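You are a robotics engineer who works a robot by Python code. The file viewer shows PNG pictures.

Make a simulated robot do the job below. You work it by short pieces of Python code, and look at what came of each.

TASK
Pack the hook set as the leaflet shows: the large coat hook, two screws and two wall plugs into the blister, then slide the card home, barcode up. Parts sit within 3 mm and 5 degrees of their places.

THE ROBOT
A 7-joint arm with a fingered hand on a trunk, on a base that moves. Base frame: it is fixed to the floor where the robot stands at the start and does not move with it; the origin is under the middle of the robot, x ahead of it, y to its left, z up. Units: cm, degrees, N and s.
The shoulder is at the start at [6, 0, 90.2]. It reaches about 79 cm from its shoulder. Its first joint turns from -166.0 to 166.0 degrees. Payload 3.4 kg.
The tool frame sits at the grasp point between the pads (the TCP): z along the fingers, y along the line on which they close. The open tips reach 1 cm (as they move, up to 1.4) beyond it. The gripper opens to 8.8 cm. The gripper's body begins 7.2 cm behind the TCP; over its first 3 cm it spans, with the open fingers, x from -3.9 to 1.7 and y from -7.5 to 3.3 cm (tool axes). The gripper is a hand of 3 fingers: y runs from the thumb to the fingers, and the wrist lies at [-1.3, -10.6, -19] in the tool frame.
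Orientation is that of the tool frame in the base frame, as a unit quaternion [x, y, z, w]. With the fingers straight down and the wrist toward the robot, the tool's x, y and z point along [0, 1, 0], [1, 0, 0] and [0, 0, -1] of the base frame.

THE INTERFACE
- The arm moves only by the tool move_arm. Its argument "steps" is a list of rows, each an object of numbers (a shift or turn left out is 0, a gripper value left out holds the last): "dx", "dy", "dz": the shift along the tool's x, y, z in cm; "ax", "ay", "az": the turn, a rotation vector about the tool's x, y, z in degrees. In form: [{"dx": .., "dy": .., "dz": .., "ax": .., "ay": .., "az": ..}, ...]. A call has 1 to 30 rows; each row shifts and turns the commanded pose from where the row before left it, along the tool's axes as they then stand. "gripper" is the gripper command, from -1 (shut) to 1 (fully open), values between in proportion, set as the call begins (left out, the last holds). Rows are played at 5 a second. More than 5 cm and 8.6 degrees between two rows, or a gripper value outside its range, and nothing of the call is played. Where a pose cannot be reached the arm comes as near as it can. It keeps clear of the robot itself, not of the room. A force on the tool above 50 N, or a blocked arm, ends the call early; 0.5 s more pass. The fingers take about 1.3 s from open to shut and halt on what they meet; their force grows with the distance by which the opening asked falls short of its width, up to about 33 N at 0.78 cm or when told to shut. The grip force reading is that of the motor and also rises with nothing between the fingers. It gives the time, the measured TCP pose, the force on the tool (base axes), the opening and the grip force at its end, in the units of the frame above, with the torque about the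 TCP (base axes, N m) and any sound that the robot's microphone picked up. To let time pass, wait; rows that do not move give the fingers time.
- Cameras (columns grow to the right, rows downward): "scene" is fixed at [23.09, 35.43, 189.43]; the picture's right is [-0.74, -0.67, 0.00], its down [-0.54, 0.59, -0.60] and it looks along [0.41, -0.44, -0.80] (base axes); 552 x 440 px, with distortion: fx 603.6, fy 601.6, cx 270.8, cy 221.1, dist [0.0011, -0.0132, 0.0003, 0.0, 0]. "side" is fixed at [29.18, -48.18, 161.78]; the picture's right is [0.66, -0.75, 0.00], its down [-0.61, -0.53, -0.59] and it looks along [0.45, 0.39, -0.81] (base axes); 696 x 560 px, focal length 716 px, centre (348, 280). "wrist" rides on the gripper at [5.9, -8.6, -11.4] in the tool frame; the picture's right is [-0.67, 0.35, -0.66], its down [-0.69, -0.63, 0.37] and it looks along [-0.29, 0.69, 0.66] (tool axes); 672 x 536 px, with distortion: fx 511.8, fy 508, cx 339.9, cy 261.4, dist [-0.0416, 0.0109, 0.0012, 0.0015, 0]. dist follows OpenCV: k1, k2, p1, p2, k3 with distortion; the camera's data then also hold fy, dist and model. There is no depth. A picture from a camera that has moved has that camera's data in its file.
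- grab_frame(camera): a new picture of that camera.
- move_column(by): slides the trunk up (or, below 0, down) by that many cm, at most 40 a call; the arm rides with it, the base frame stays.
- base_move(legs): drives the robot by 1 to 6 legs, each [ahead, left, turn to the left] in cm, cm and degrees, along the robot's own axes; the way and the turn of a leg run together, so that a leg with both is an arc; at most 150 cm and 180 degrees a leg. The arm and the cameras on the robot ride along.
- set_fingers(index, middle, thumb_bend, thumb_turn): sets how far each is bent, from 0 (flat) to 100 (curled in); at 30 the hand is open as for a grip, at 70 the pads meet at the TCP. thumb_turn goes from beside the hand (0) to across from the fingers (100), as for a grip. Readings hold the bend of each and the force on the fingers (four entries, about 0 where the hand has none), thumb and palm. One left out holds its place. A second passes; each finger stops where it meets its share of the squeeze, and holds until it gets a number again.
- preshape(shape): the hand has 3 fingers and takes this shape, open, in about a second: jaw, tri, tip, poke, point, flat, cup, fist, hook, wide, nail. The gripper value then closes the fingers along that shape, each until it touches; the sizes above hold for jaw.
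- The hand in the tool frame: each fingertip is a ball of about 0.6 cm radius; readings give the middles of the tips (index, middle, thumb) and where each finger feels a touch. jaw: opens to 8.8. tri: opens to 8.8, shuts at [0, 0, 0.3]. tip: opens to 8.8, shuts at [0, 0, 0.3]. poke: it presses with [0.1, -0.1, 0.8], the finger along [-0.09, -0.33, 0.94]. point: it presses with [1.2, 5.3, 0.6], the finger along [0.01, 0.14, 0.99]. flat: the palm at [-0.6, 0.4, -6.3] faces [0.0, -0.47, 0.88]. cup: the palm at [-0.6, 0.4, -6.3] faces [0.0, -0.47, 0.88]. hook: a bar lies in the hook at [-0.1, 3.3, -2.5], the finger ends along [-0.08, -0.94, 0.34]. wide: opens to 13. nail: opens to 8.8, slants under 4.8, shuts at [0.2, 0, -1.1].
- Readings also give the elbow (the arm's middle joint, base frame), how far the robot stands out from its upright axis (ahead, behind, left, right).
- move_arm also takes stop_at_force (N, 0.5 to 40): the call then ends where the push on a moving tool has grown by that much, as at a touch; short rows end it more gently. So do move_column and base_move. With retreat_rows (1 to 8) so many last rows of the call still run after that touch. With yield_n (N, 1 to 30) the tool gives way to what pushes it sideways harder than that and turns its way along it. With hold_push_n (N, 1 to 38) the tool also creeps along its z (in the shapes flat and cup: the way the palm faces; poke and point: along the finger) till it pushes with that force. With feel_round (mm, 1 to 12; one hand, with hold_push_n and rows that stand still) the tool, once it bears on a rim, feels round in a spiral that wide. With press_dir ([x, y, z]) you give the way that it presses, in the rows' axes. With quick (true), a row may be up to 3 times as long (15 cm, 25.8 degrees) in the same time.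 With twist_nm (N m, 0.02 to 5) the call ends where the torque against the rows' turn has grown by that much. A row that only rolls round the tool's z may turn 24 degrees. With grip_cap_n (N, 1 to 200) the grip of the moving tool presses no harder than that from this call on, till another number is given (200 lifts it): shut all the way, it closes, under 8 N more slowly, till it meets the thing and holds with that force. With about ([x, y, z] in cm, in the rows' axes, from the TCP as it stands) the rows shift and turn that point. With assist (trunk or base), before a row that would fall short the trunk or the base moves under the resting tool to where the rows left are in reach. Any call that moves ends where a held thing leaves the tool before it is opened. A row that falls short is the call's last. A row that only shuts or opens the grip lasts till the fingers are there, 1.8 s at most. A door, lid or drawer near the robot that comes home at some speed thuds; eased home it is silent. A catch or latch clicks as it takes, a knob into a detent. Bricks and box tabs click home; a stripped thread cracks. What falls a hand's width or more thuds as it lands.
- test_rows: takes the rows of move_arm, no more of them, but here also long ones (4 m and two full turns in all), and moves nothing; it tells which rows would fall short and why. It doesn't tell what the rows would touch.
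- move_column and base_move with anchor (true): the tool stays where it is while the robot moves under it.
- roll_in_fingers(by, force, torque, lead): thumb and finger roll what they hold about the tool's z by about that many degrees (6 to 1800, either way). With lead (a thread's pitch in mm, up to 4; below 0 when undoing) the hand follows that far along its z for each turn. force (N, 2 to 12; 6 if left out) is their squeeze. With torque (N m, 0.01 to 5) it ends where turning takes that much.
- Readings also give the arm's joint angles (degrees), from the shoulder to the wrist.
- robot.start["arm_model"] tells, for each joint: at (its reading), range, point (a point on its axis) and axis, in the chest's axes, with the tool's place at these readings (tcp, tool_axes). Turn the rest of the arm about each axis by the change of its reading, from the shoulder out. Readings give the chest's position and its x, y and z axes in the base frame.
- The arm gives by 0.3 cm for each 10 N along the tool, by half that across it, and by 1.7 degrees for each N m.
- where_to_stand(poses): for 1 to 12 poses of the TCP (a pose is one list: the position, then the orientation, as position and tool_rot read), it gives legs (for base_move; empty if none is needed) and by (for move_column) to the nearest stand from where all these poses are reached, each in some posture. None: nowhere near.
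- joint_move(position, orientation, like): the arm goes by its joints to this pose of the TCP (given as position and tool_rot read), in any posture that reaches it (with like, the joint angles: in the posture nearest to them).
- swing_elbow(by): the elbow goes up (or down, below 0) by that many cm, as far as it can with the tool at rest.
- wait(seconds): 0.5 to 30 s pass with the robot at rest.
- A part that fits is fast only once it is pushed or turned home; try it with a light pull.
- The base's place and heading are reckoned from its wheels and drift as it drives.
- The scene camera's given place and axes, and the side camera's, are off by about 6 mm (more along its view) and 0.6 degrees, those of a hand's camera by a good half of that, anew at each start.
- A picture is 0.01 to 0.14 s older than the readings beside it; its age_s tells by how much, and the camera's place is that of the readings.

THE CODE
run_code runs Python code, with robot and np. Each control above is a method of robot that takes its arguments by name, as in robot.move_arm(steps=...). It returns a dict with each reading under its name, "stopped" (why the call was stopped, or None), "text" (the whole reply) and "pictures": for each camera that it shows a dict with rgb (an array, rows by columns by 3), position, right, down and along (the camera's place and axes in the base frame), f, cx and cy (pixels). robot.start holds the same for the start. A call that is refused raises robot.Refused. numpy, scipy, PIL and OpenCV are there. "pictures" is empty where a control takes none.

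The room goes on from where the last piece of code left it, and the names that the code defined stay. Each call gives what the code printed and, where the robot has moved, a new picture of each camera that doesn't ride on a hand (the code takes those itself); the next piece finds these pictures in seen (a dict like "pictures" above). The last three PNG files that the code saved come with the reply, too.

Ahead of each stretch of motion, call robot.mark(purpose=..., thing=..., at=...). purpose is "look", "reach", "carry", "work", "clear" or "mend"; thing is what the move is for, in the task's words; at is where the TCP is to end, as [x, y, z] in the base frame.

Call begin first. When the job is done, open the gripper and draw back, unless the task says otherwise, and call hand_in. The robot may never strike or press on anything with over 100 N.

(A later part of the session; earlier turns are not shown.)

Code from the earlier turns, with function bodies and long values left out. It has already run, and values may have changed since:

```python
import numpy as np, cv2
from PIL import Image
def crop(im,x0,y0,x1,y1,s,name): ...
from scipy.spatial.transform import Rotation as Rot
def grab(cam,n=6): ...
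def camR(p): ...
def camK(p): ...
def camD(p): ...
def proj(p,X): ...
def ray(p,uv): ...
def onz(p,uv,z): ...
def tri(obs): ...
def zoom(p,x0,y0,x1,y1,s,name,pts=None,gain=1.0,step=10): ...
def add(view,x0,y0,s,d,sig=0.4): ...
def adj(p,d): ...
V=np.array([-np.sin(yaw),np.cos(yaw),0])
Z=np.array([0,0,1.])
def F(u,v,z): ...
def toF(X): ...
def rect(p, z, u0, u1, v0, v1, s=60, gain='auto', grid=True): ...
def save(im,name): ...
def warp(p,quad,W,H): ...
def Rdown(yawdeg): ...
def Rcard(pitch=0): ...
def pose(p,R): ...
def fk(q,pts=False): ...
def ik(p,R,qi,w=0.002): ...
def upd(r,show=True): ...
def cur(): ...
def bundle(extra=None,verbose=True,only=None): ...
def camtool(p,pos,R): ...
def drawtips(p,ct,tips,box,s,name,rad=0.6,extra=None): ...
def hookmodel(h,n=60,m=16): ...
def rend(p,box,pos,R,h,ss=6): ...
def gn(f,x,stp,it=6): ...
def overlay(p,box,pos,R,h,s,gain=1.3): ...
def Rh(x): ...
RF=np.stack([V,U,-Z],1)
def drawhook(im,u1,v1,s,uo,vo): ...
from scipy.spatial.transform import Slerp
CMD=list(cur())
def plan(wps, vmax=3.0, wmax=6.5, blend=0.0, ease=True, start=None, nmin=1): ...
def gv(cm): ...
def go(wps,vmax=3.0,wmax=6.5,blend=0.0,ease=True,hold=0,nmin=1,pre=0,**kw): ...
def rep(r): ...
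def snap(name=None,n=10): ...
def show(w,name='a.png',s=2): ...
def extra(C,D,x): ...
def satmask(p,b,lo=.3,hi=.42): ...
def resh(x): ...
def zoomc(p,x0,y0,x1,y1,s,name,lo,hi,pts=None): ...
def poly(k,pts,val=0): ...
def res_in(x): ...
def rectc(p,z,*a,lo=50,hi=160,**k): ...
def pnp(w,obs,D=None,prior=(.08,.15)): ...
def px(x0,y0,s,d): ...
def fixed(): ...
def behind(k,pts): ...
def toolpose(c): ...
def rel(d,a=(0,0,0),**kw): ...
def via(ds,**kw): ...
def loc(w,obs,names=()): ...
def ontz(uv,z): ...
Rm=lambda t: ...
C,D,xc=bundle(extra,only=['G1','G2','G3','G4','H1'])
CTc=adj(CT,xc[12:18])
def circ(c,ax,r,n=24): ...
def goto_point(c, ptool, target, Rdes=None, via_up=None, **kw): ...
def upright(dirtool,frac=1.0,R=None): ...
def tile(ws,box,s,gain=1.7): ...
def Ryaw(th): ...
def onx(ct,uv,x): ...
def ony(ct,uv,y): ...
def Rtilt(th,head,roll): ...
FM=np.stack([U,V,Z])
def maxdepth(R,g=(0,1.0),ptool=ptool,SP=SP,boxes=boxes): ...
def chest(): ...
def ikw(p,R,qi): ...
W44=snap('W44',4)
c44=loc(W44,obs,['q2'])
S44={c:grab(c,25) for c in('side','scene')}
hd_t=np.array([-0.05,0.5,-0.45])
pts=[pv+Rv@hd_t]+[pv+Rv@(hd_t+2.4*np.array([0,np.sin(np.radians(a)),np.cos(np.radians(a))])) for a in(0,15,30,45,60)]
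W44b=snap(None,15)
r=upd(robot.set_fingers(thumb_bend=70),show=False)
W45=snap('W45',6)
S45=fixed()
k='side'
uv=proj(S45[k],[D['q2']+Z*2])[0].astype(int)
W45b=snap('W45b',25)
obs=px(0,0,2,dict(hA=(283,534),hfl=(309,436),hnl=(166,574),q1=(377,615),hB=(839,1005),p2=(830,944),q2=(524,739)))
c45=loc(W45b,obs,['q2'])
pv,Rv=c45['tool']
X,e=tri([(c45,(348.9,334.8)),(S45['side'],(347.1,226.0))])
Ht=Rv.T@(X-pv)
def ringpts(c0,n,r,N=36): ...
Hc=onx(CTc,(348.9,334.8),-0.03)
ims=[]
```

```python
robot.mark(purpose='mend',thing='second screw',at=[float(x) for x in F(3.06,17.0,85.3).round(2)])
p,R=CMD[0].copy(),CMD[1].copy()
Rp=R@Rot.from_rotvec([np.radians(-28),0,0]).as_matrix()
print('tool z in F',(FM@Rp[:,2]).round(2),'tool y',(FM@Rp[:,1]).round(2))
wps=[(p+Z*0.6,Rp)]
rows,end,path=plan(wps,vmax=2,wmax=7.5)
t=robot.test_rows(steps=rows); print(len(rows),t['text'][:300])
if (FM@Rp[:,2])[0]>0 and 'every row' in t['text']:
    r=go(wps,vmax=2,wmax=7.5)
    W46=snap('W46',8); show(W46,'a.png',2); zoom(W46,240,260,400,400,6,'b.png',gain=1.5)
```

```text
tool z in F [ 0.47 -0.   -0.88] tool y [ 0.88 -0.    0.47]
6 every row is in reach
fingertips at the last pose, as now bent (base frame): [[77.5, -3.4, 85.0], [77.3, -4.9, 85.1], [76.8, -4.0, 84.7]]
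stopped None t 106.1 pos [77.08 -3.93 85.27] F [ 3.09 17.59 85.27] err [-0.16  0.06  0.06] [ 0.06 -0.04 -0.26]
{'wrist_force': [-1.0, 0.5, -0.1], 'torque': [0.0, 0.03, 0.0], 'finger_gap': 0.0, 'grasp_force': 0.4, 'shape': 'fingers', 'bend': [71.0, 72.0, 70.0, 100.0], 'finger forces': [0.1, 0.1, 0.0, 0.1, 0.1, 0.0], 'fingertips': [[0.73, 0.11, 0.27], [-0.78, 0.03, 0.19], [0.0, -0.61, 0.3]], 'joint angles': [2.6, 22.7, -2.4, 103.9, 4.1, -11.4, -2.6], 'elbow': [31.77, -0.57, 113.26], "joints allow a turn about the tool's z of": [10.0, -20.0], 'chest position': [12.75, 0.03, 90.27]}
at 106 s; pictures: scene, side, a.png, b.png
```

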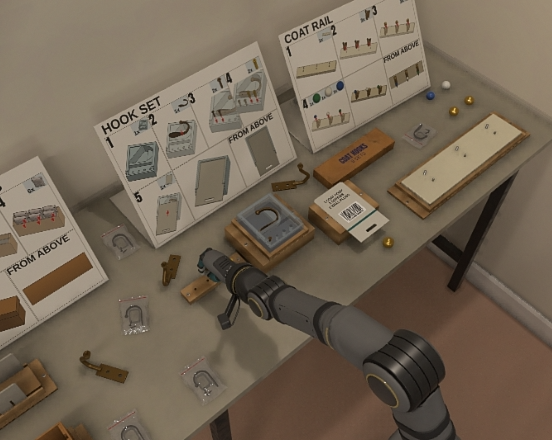

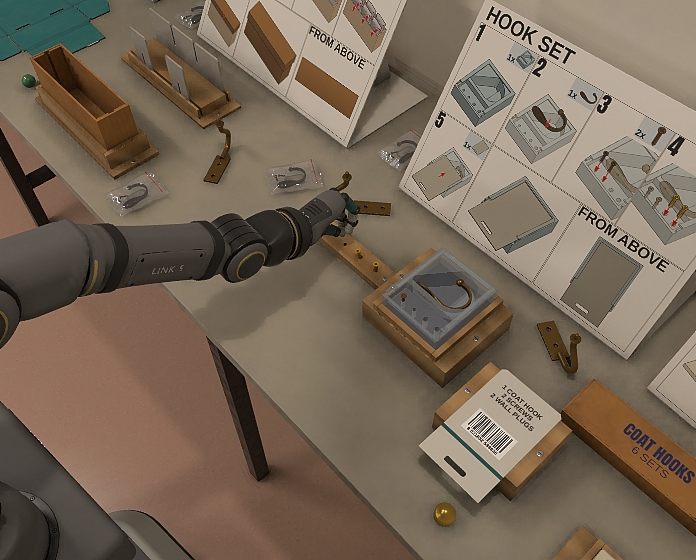

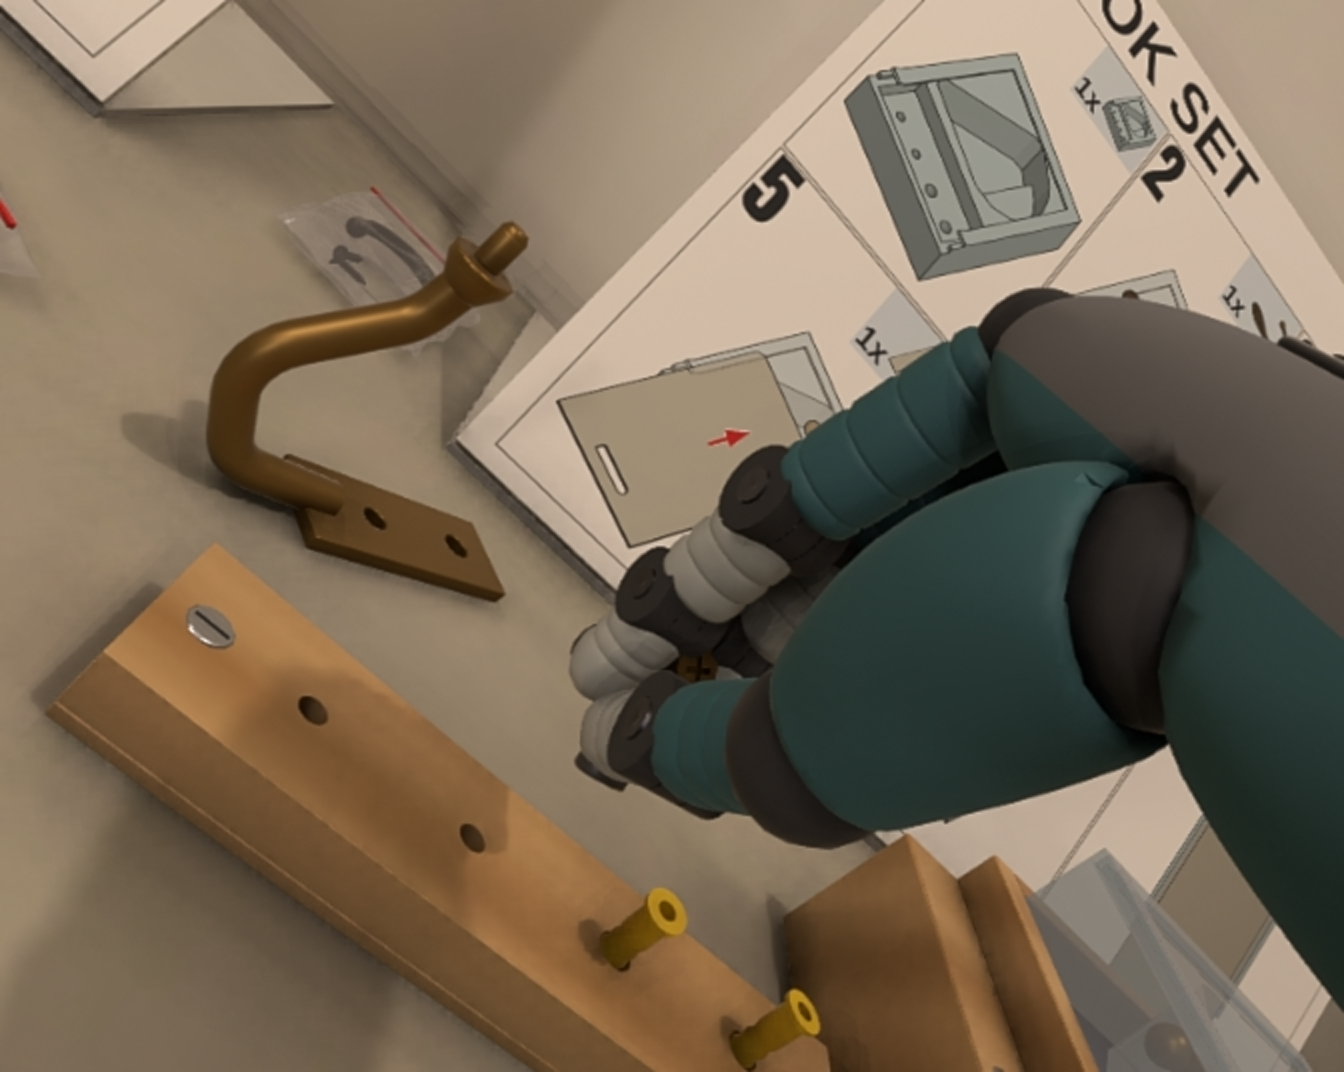

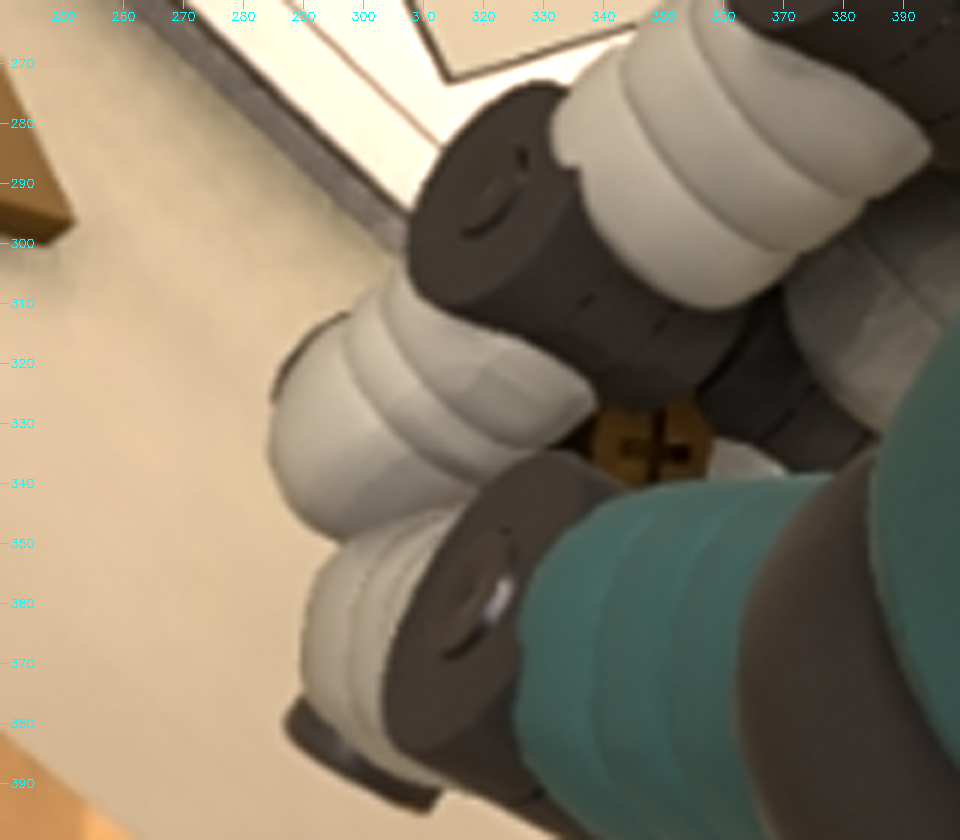

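```python
r=upd(robot.set_fingers(middle=69.5),show=False); rep(r)
W47=snap('W47',8); show(W47,'a.png',2); zoom(W47,240,260,400,400,6,'b.png',gain=1.5)
```

```text
stopped None t 107.5 pos [77.08 -3.96 85.29] F [ 3.1  17.56 85.29] err [-0.16  0.03  0.08] [ 0.08 -0.06 -0.35]
{'wrist_force': [1.0, 0.3, 0.2], 'mean force': [-0.14, 0.1, 0.01], 'torque': [-0.01, 0.04, 0.02], 'finger_gap': 0.0, 'grasp_force': 0.1, 'shape': 'fingers', 'bend': [71.0, 71.0, 70.0, 100.0], 'finger forces': [0.0, 0.0, 0.0, 0.1, 0.0, 0.1], 'fingertips': [[0.73, 0.11, 0.27], [-0.81, 0.45, 0.32], [0.0, -0.61, 0.3]], 'joint angles': [2.6, 22.7, -2.4, 103.8, 4.1, -11.3, -2.6], 'elbow': [31.77, -0.57, 113.26], 'chest position': [12.75, 0.03, 90.27]}
at 108 s; pictures: scene, side, a.png, b.png
```

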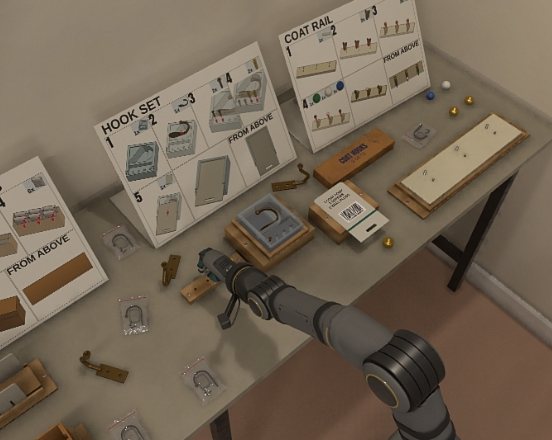

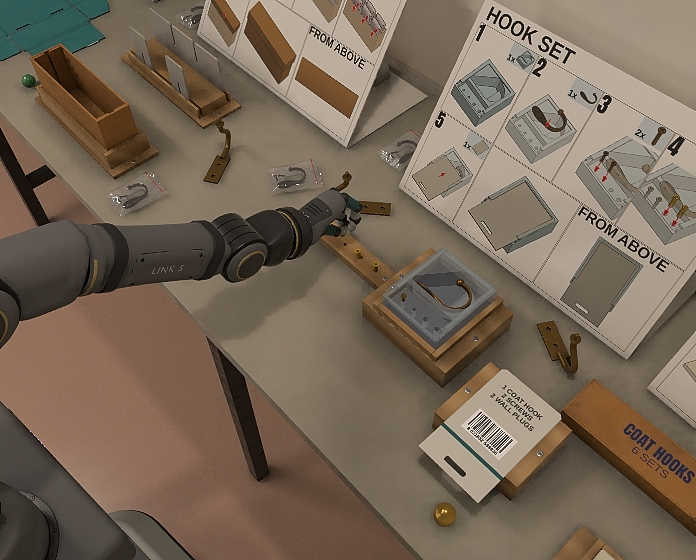

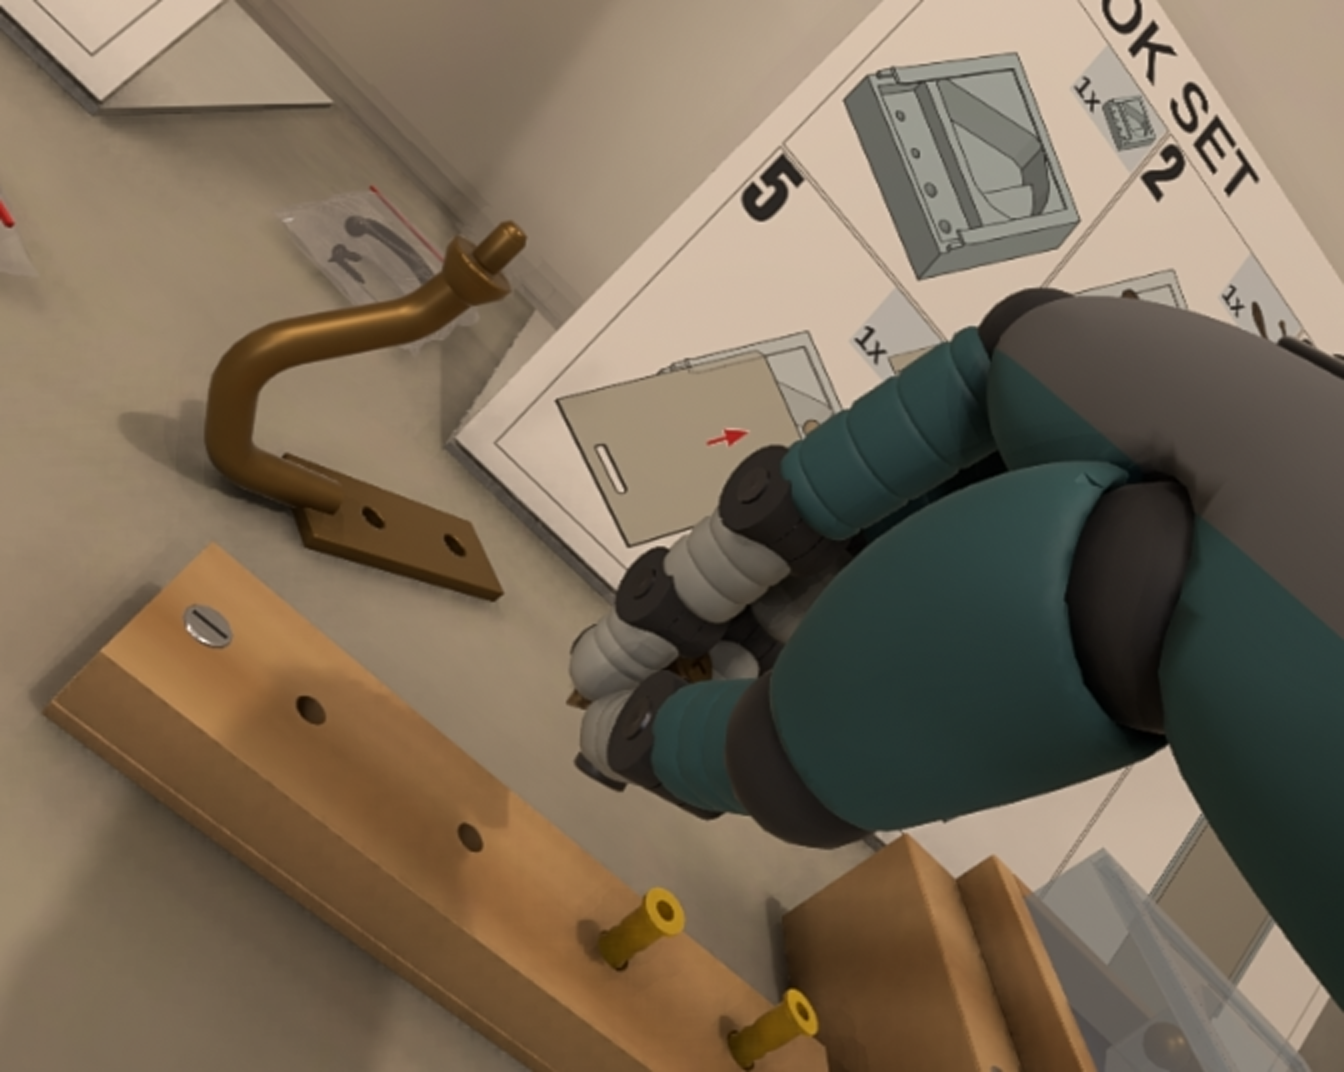

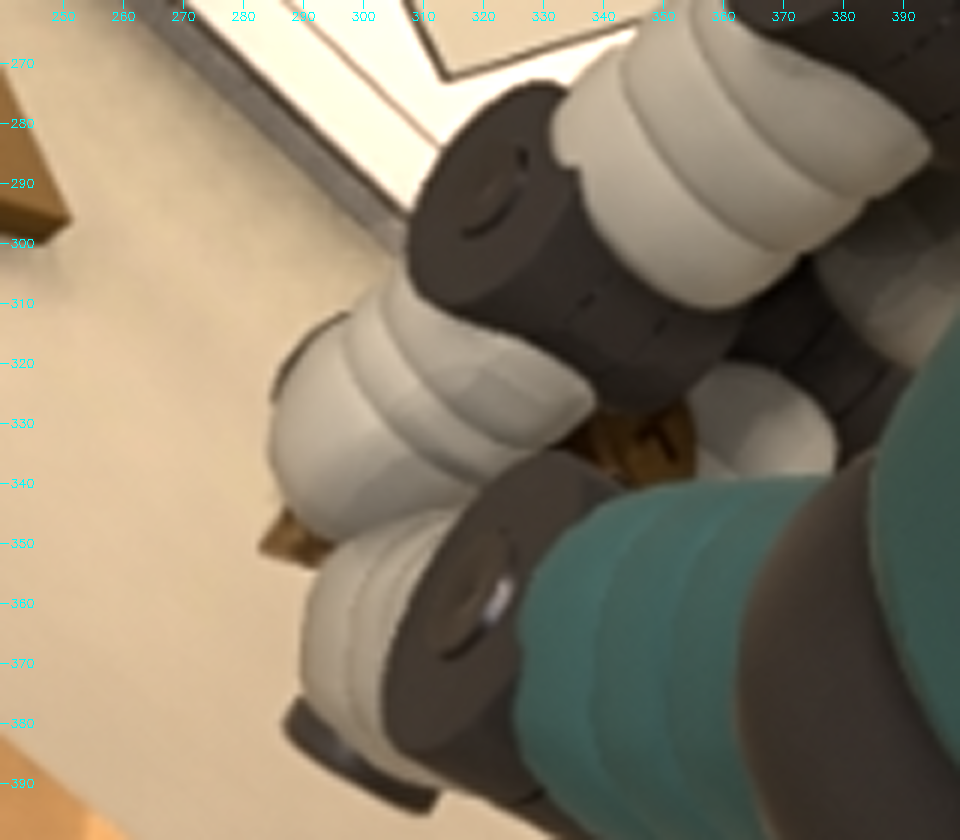

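```python
r=upd(robot.set_fingers(index=68.5,middle=68.5),show=False); rep(r)
W48=snap('W48',8); show(W48,'a.png',2); zoom(W48,240,260,400,400,6,'b.png',gain=1.5)
```

```text
stopped None t 109.3 pos [77.08 -3.96 85.29] F [ 3.1  17.56 85.29] err [-0.16  0.03  0.08] [ 0.08 -0.06 -0.35]
{'wrist_force': [-0.1, 0.4, -0.8], 'mean force': [0.03, 0.19, 0.1], 'torque': [0.03, 0.0, 0.05], 'finger_gap': 0.0, 'grasp_force': 0.0, 'shape': 'fingers', 'bend': [71.0, 68.0, 70.0, 100.0], 'finger forces': [0.1, 0.0, 0.1, 0.0, 0.1, 0.0], 'fingertips': [[0.65, 0.45, 0.32], [-0.84, 0.81, 0.3], [0.0, -0.61, 0.3]], 'joint angles': [2.6, 22.7, -2.4, 103.8, 4.1, -11.3, -2.6], 'elbow': [31.77, -0.57, 113.26], 'chest position': [12.75, 0.03, 90.27]}
at 110 s; pictures: scene, side, a.png, b.png
```

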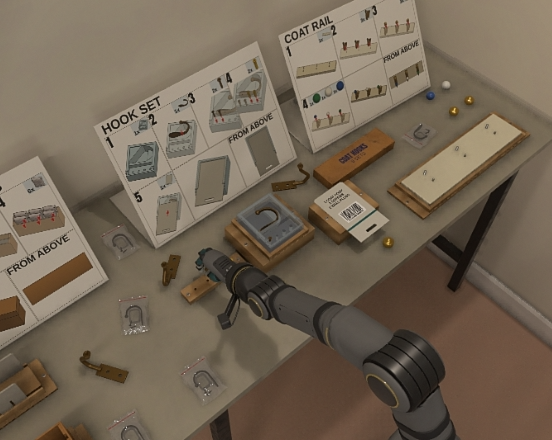

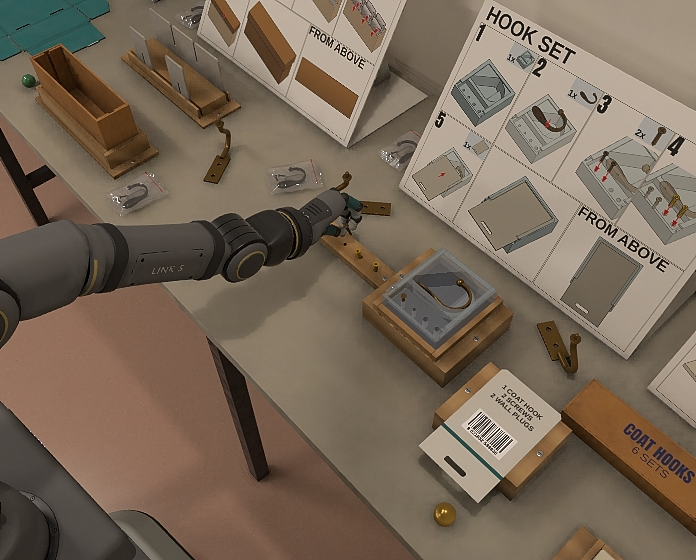

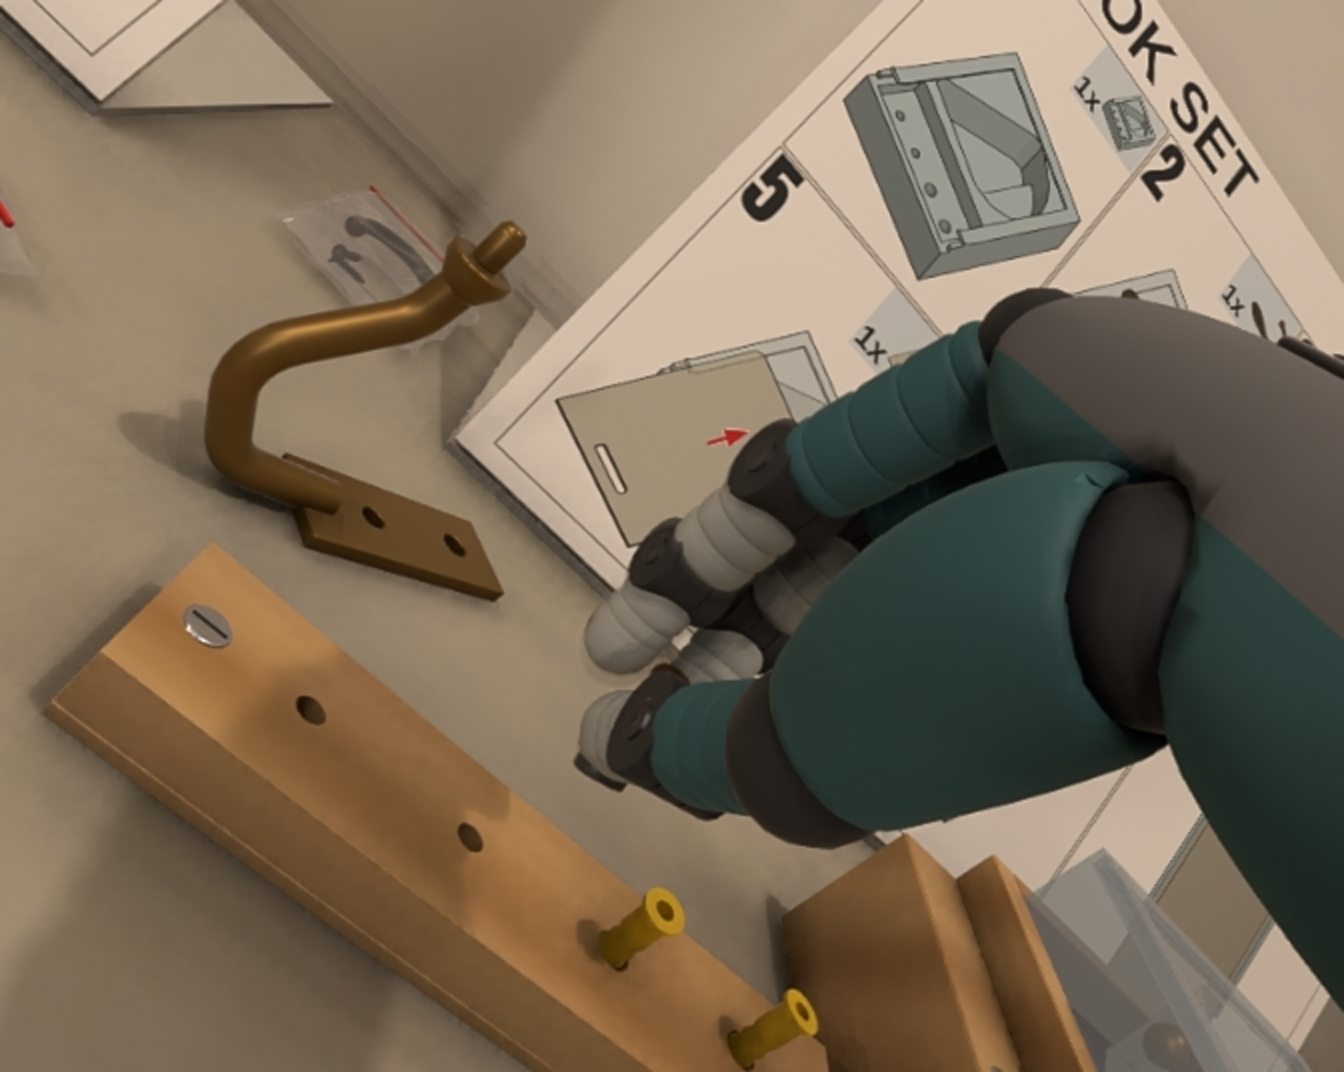

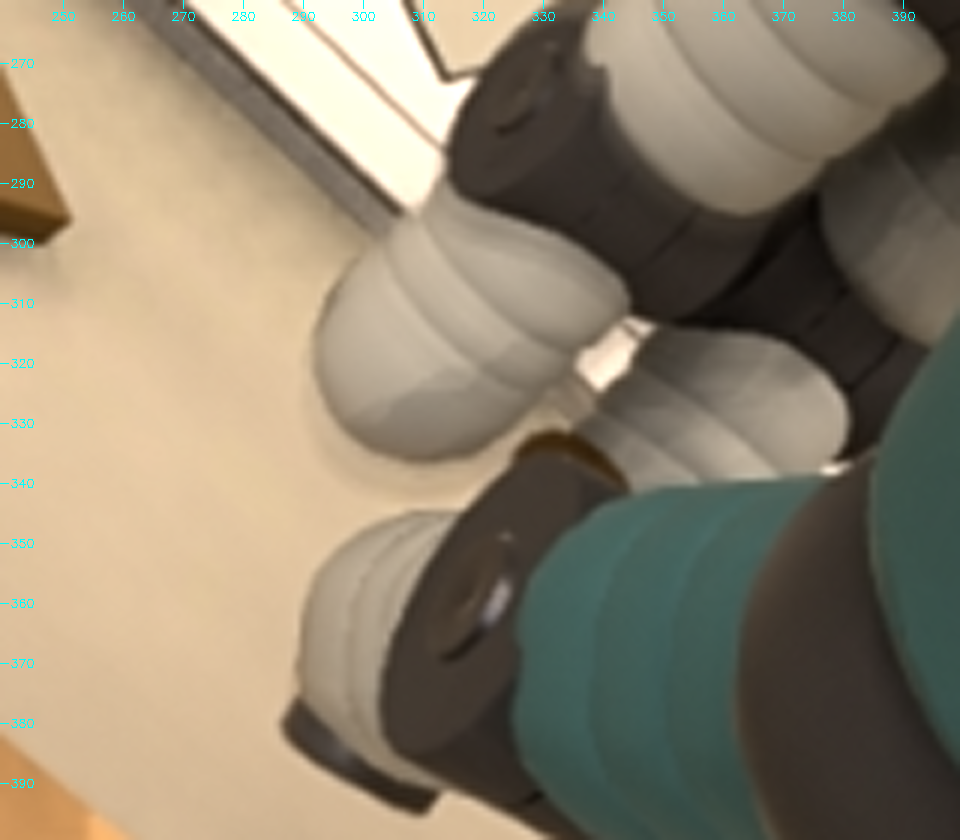

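```python
p,R=CMD[0].copy(),CMD[1].copy()
r=go([(p+Z*0.3-V*0.2,RF)],vmax=2,wmax=6.0)
W49=snap('W49',8); show(W49,'a.png',2); zoom(W49,240,260,400,400,6,'b.png',gain=1.5)
S49=fixed()
k='side'; uv=proj(S49[k],[D['q2']+Z*3])[0].astype(int)
zoom(S49[k],uv[0]-20,uv[1]-22,uv[0]+20,uv[1]+18,22,k+'.png',gain=1.7,pts=proj(S49[k],[D['q2']]),step=5)
```

```text
stopped None t 111.7 pos [77.14 -4.3  85.57] F [ 3.19 17.22 85.57] err [-0.08 -0.11  0.06] [ 0.08 -0.09 -0.1 ]
{'wrist_force': [0.4, -0.3, -0.1], 'torque': [-0.01, -0.01, 0.03], 'finger_gap': 0.1, 'grasp_force': 0.2, 'shape': 'fingers', 'bend': [68.0, 68.0, 70.0, 100.0], 'finger forces': [0.1, 0.0, 0.0, 0.0, 0.0, 0.0], 'fingertips': [[0.72, 0.82, 0.42], [-0.76, 0.96, 0.32], [0.0, -0.61, 0.3]], 'joint angles': [2.5, 33.1, -4.4, 73.4, 3.7, 36.5, -1.7], 'elbow': [36.15, -1.01, 110.09], "joints allow a turn about the tool's z of": [70.0, -60.0], 'chest position': [12.76, 0.02, 90.27]}
at 112 s; pictures: scene, side, a.png, b.png, side.png
```

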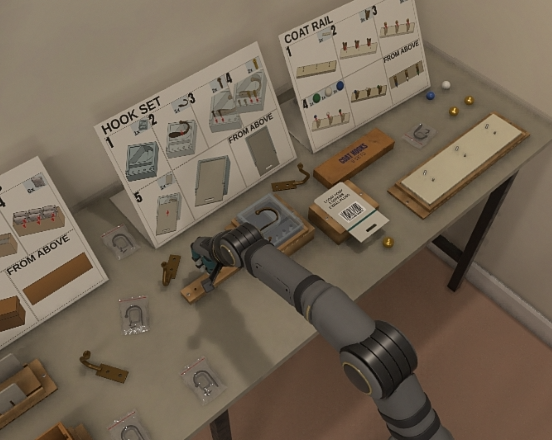

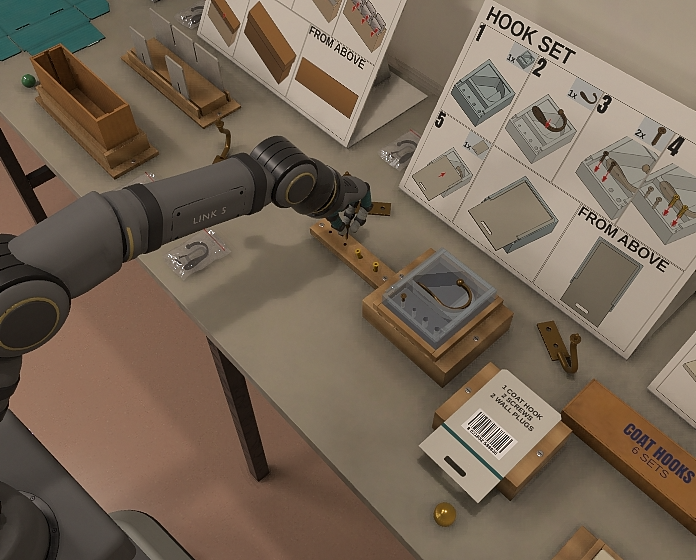

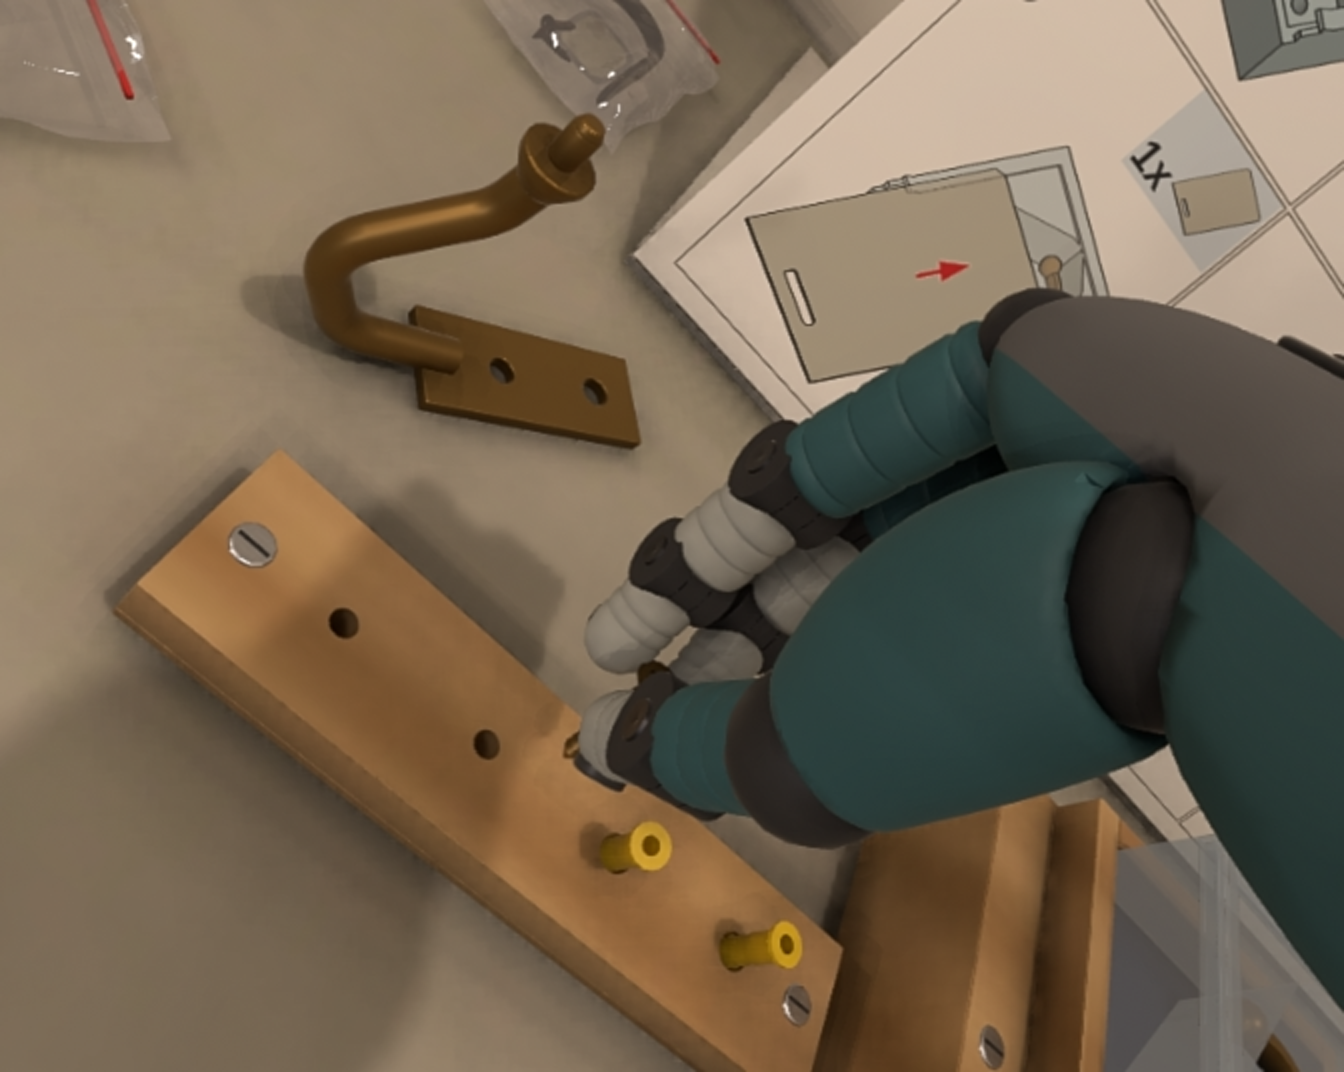

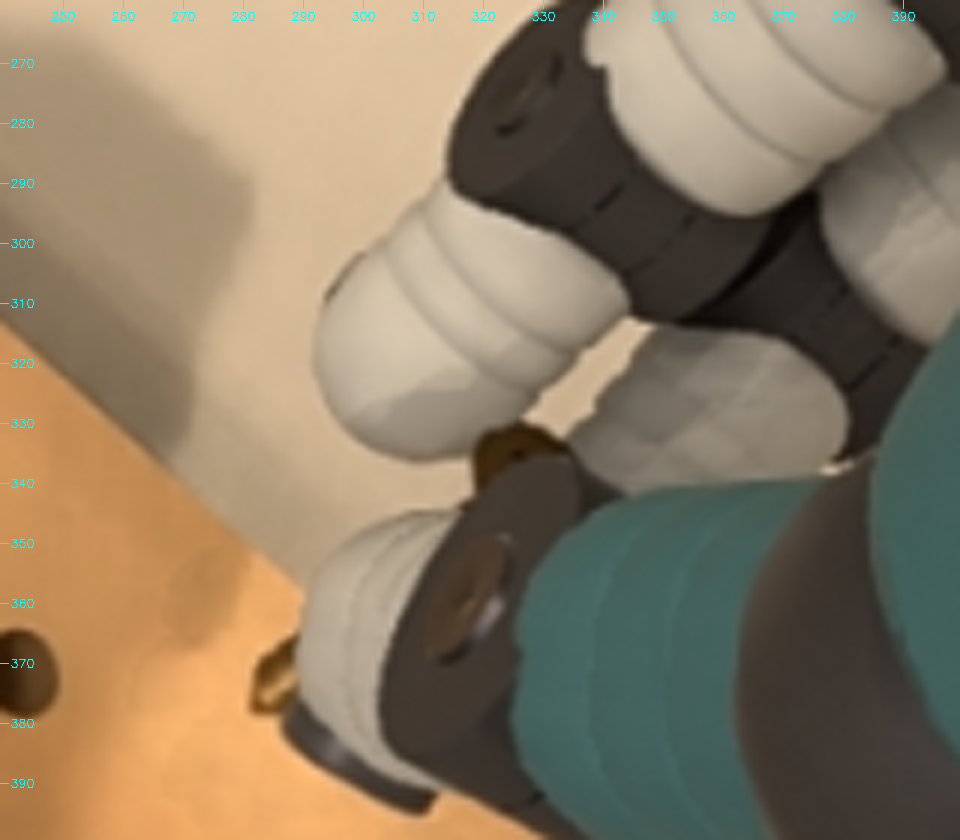

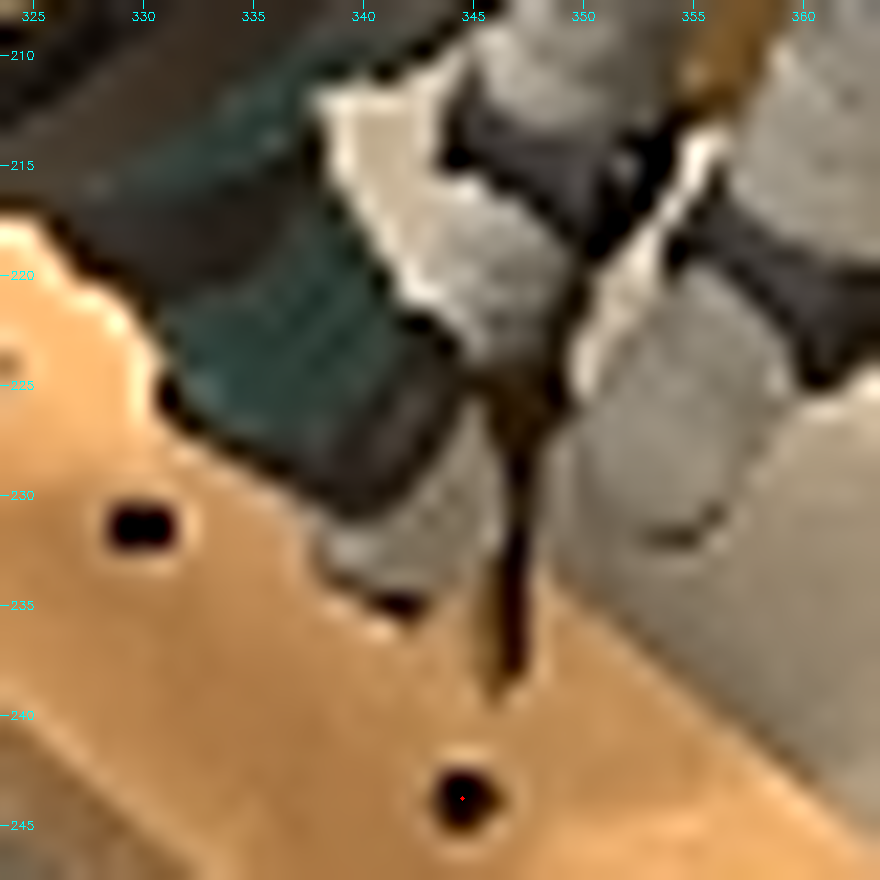

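```python
obs=px(0,0,2,dict(hA=(252,544),hfl=(279,450),hnl=(137,582),q1=(343,622),hB=(796,1004),p2=(787,944),q2=(486,744)))
c49=loc(W49,obs,['q2']); pv,Rv=c49['tool']
Pt,e=tri([(c49,(282.2,377.8)),(S49['side'],(346.1,239.6))]); print('pt',(Rv.T@(Pt-pv)).round(2),e)
Hh,e=tri([(c49,(328.5,342.0)),(S49['side'],(347.4,226.0))]); print('hd',(Rv.T@(Hh-pv)).round(2),e,np.linalg.norm(Pt-Hh))
n=Rv.T@(Pt-Hh); n/=np.linalg.norm(n); print(n.round(2),np.degrees(np.arccos(n[2])))
W49b=snap(None,20)
Hc=Rv.T@(Hh-pv)
zoomc(W49b,275,300,365,395,11,'a.png',0,150,pts=proj(CTc,ringpts(Hc,n,0.38)+[Hc+n*2.4]))
for k,uv in dict(i=(310.5,317.5)).items(): print(k,ontz(uv,0.3).round(2))
```

```text
pnp [-0.    0.02 -0.02 -0.18  0.07 -0.08] [ 0.3 -0.4  0.1 -1.  -0.7  0.6  0.   0.3 -0.1 -0.6 -0.2  0.2  0.2  0.1]
vision tool [ 3.06 17.14 85.6 ] [ 0.04  0.17 -0.03] read [ 3.19 17.22 85.57]
   q2 [0.4  0.01 3.98]
pt [-0.24 -0.25  2.25] [array([-0.1,  0.1]), array([ 0., -0.])]
hd [ 0.02  0.26 -0.07] [array([ 0.1, -0.1]), array([-0.,  0.])] 2.3871018807252273
[-0.11 -0.21  0.97] 13.85606710746936
i [0.75 0.77 0.3 ]
at 112 s; pictures: a.png
```

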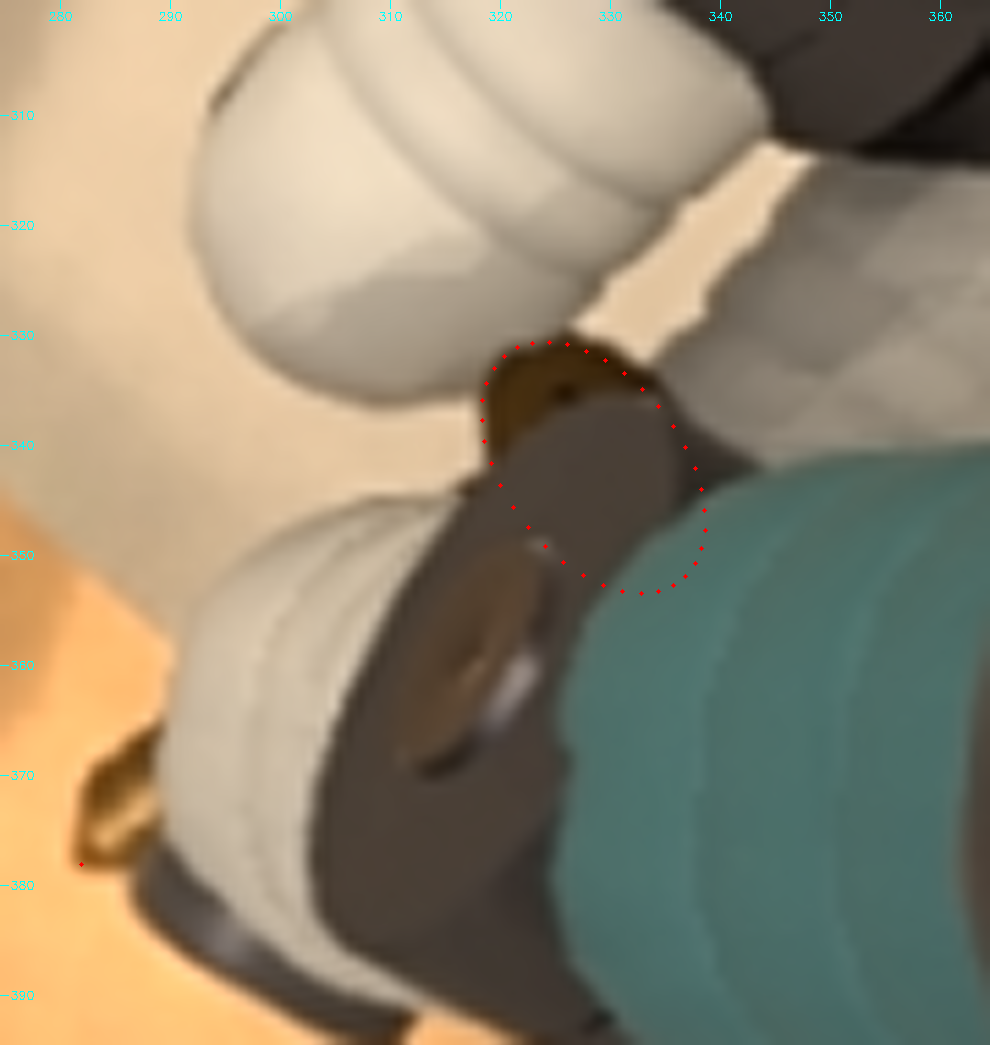

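```python
ptool=Rv.T@(Pt-pv); nd=n.copy()
Ri=upright(nd,0.9)
print(np.degrees(Rot.from_matrix(RF.T@Ri).as_rotvec()).round(1),(FM@Ri@nd).round(2))
off=CMD[0]-pv   # command minus vision
tgt=D['G2']+Z*0.9-Ri@ptool+off*0.5
robot.mark(purpose='carry',thing='second screw',at=[float(x) for x in (D['G2']-Z*0.5-Ri@ptool).round(2)])
sl=Slerp([0,1],Rot.from_matrix([CMD[1],Ri]))
wps=[(F(2.4,13.5,89.6),sl(0.3).as_matrix()),(F(1.0,7.5,91.3),sl(0.65).as_matrix()),(tgt+Z*2.0+V*0.8,Ri),(tgt,Ri)]
rows,end,path=plan(wps,vmax=1.8,wmax=5,blend=1.2)
print(len(rows)); print(np.array([toF(x) for x in path]).round(1))
```

```text
[-11.1   5.7  -0. ] [-0.02 -0.01 -1.  ]
13
[[ 3.1 16.8 86.1]
 [ 2.9 15.8 87.1]
 [ 2.7 14.7 88.4]
 [ 2.4 13.4 89.5]
 [ 2.  11.9 90.1]
 [ 1.6 10.3 90.5]
 [ 1.3  8.7 91. ]
 [ 0.9  7.  91.2]
 [ 0.6  5.4 91.2]
 [ 0.2  3.7 91.1]
 [-0.   2.2 90.8]
 [-0.1  1.4 89.7]
 [-0.1  1.1 89. ]]
at 112 s; pictures: none, as the robot has not moved
```

```python
r=go(wps,vmax=1.8,wmax=5,blend=1.2)
W50=snap('W50',10); show(W50,'a.png',2); zoom(W50,220,290,380,430,6,'b.png',gain=1.5)
S50=fixed()
k='side'; uv=proj(S50[k],[D['G2']+Z*1.5])[0].astype(int)
zoom(S50[k],uv[0]-20,uv[1]-22,uv[0]+20,uv[1]+18,22,k+'.png',gain=1.7,pts=proj(S50[k],[D['G1'],D['G2'],D['G3'],D['G4']]),step=5)
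```

```text
stopped None t 114.7 pos [ 72.05 -20.05  88.95] F [-0.25  1.03 88.95] err [-0.15 -0.06 -0.05] [-0.15  0.14  0.18]
{'wrist_force': [0.2, 0.4, -0.6], 'torque': [0.02, 0.0, 0.01], 'finger_gap': 0.1, 'grasp_force': 0.1, 'shape': 'fingers', 'bend': [68.0, 68.0, 70.0, 100.0], 'finger forces': [0.0, 0.1, 0.0, 0.1, 0.0, 0.0], 'fingertips': [[0.72, 0.82, 0.42], [-0.76, 0.96, 0.32], [0.0, -0.61, 0.3]], 'joint angles': [37.0, 25.4, 10.6, 84.0, 33.3, 31.6, -44.0], 'elbow': [30.33, -8.1, 112.31], "joints allow a turn about the tool's z of": [110.0, -60.0], 'chest position': [12.75, -0.01, 90.27]}
at 115 s; pictures: scene, side, a.png, b.png, side.png
```

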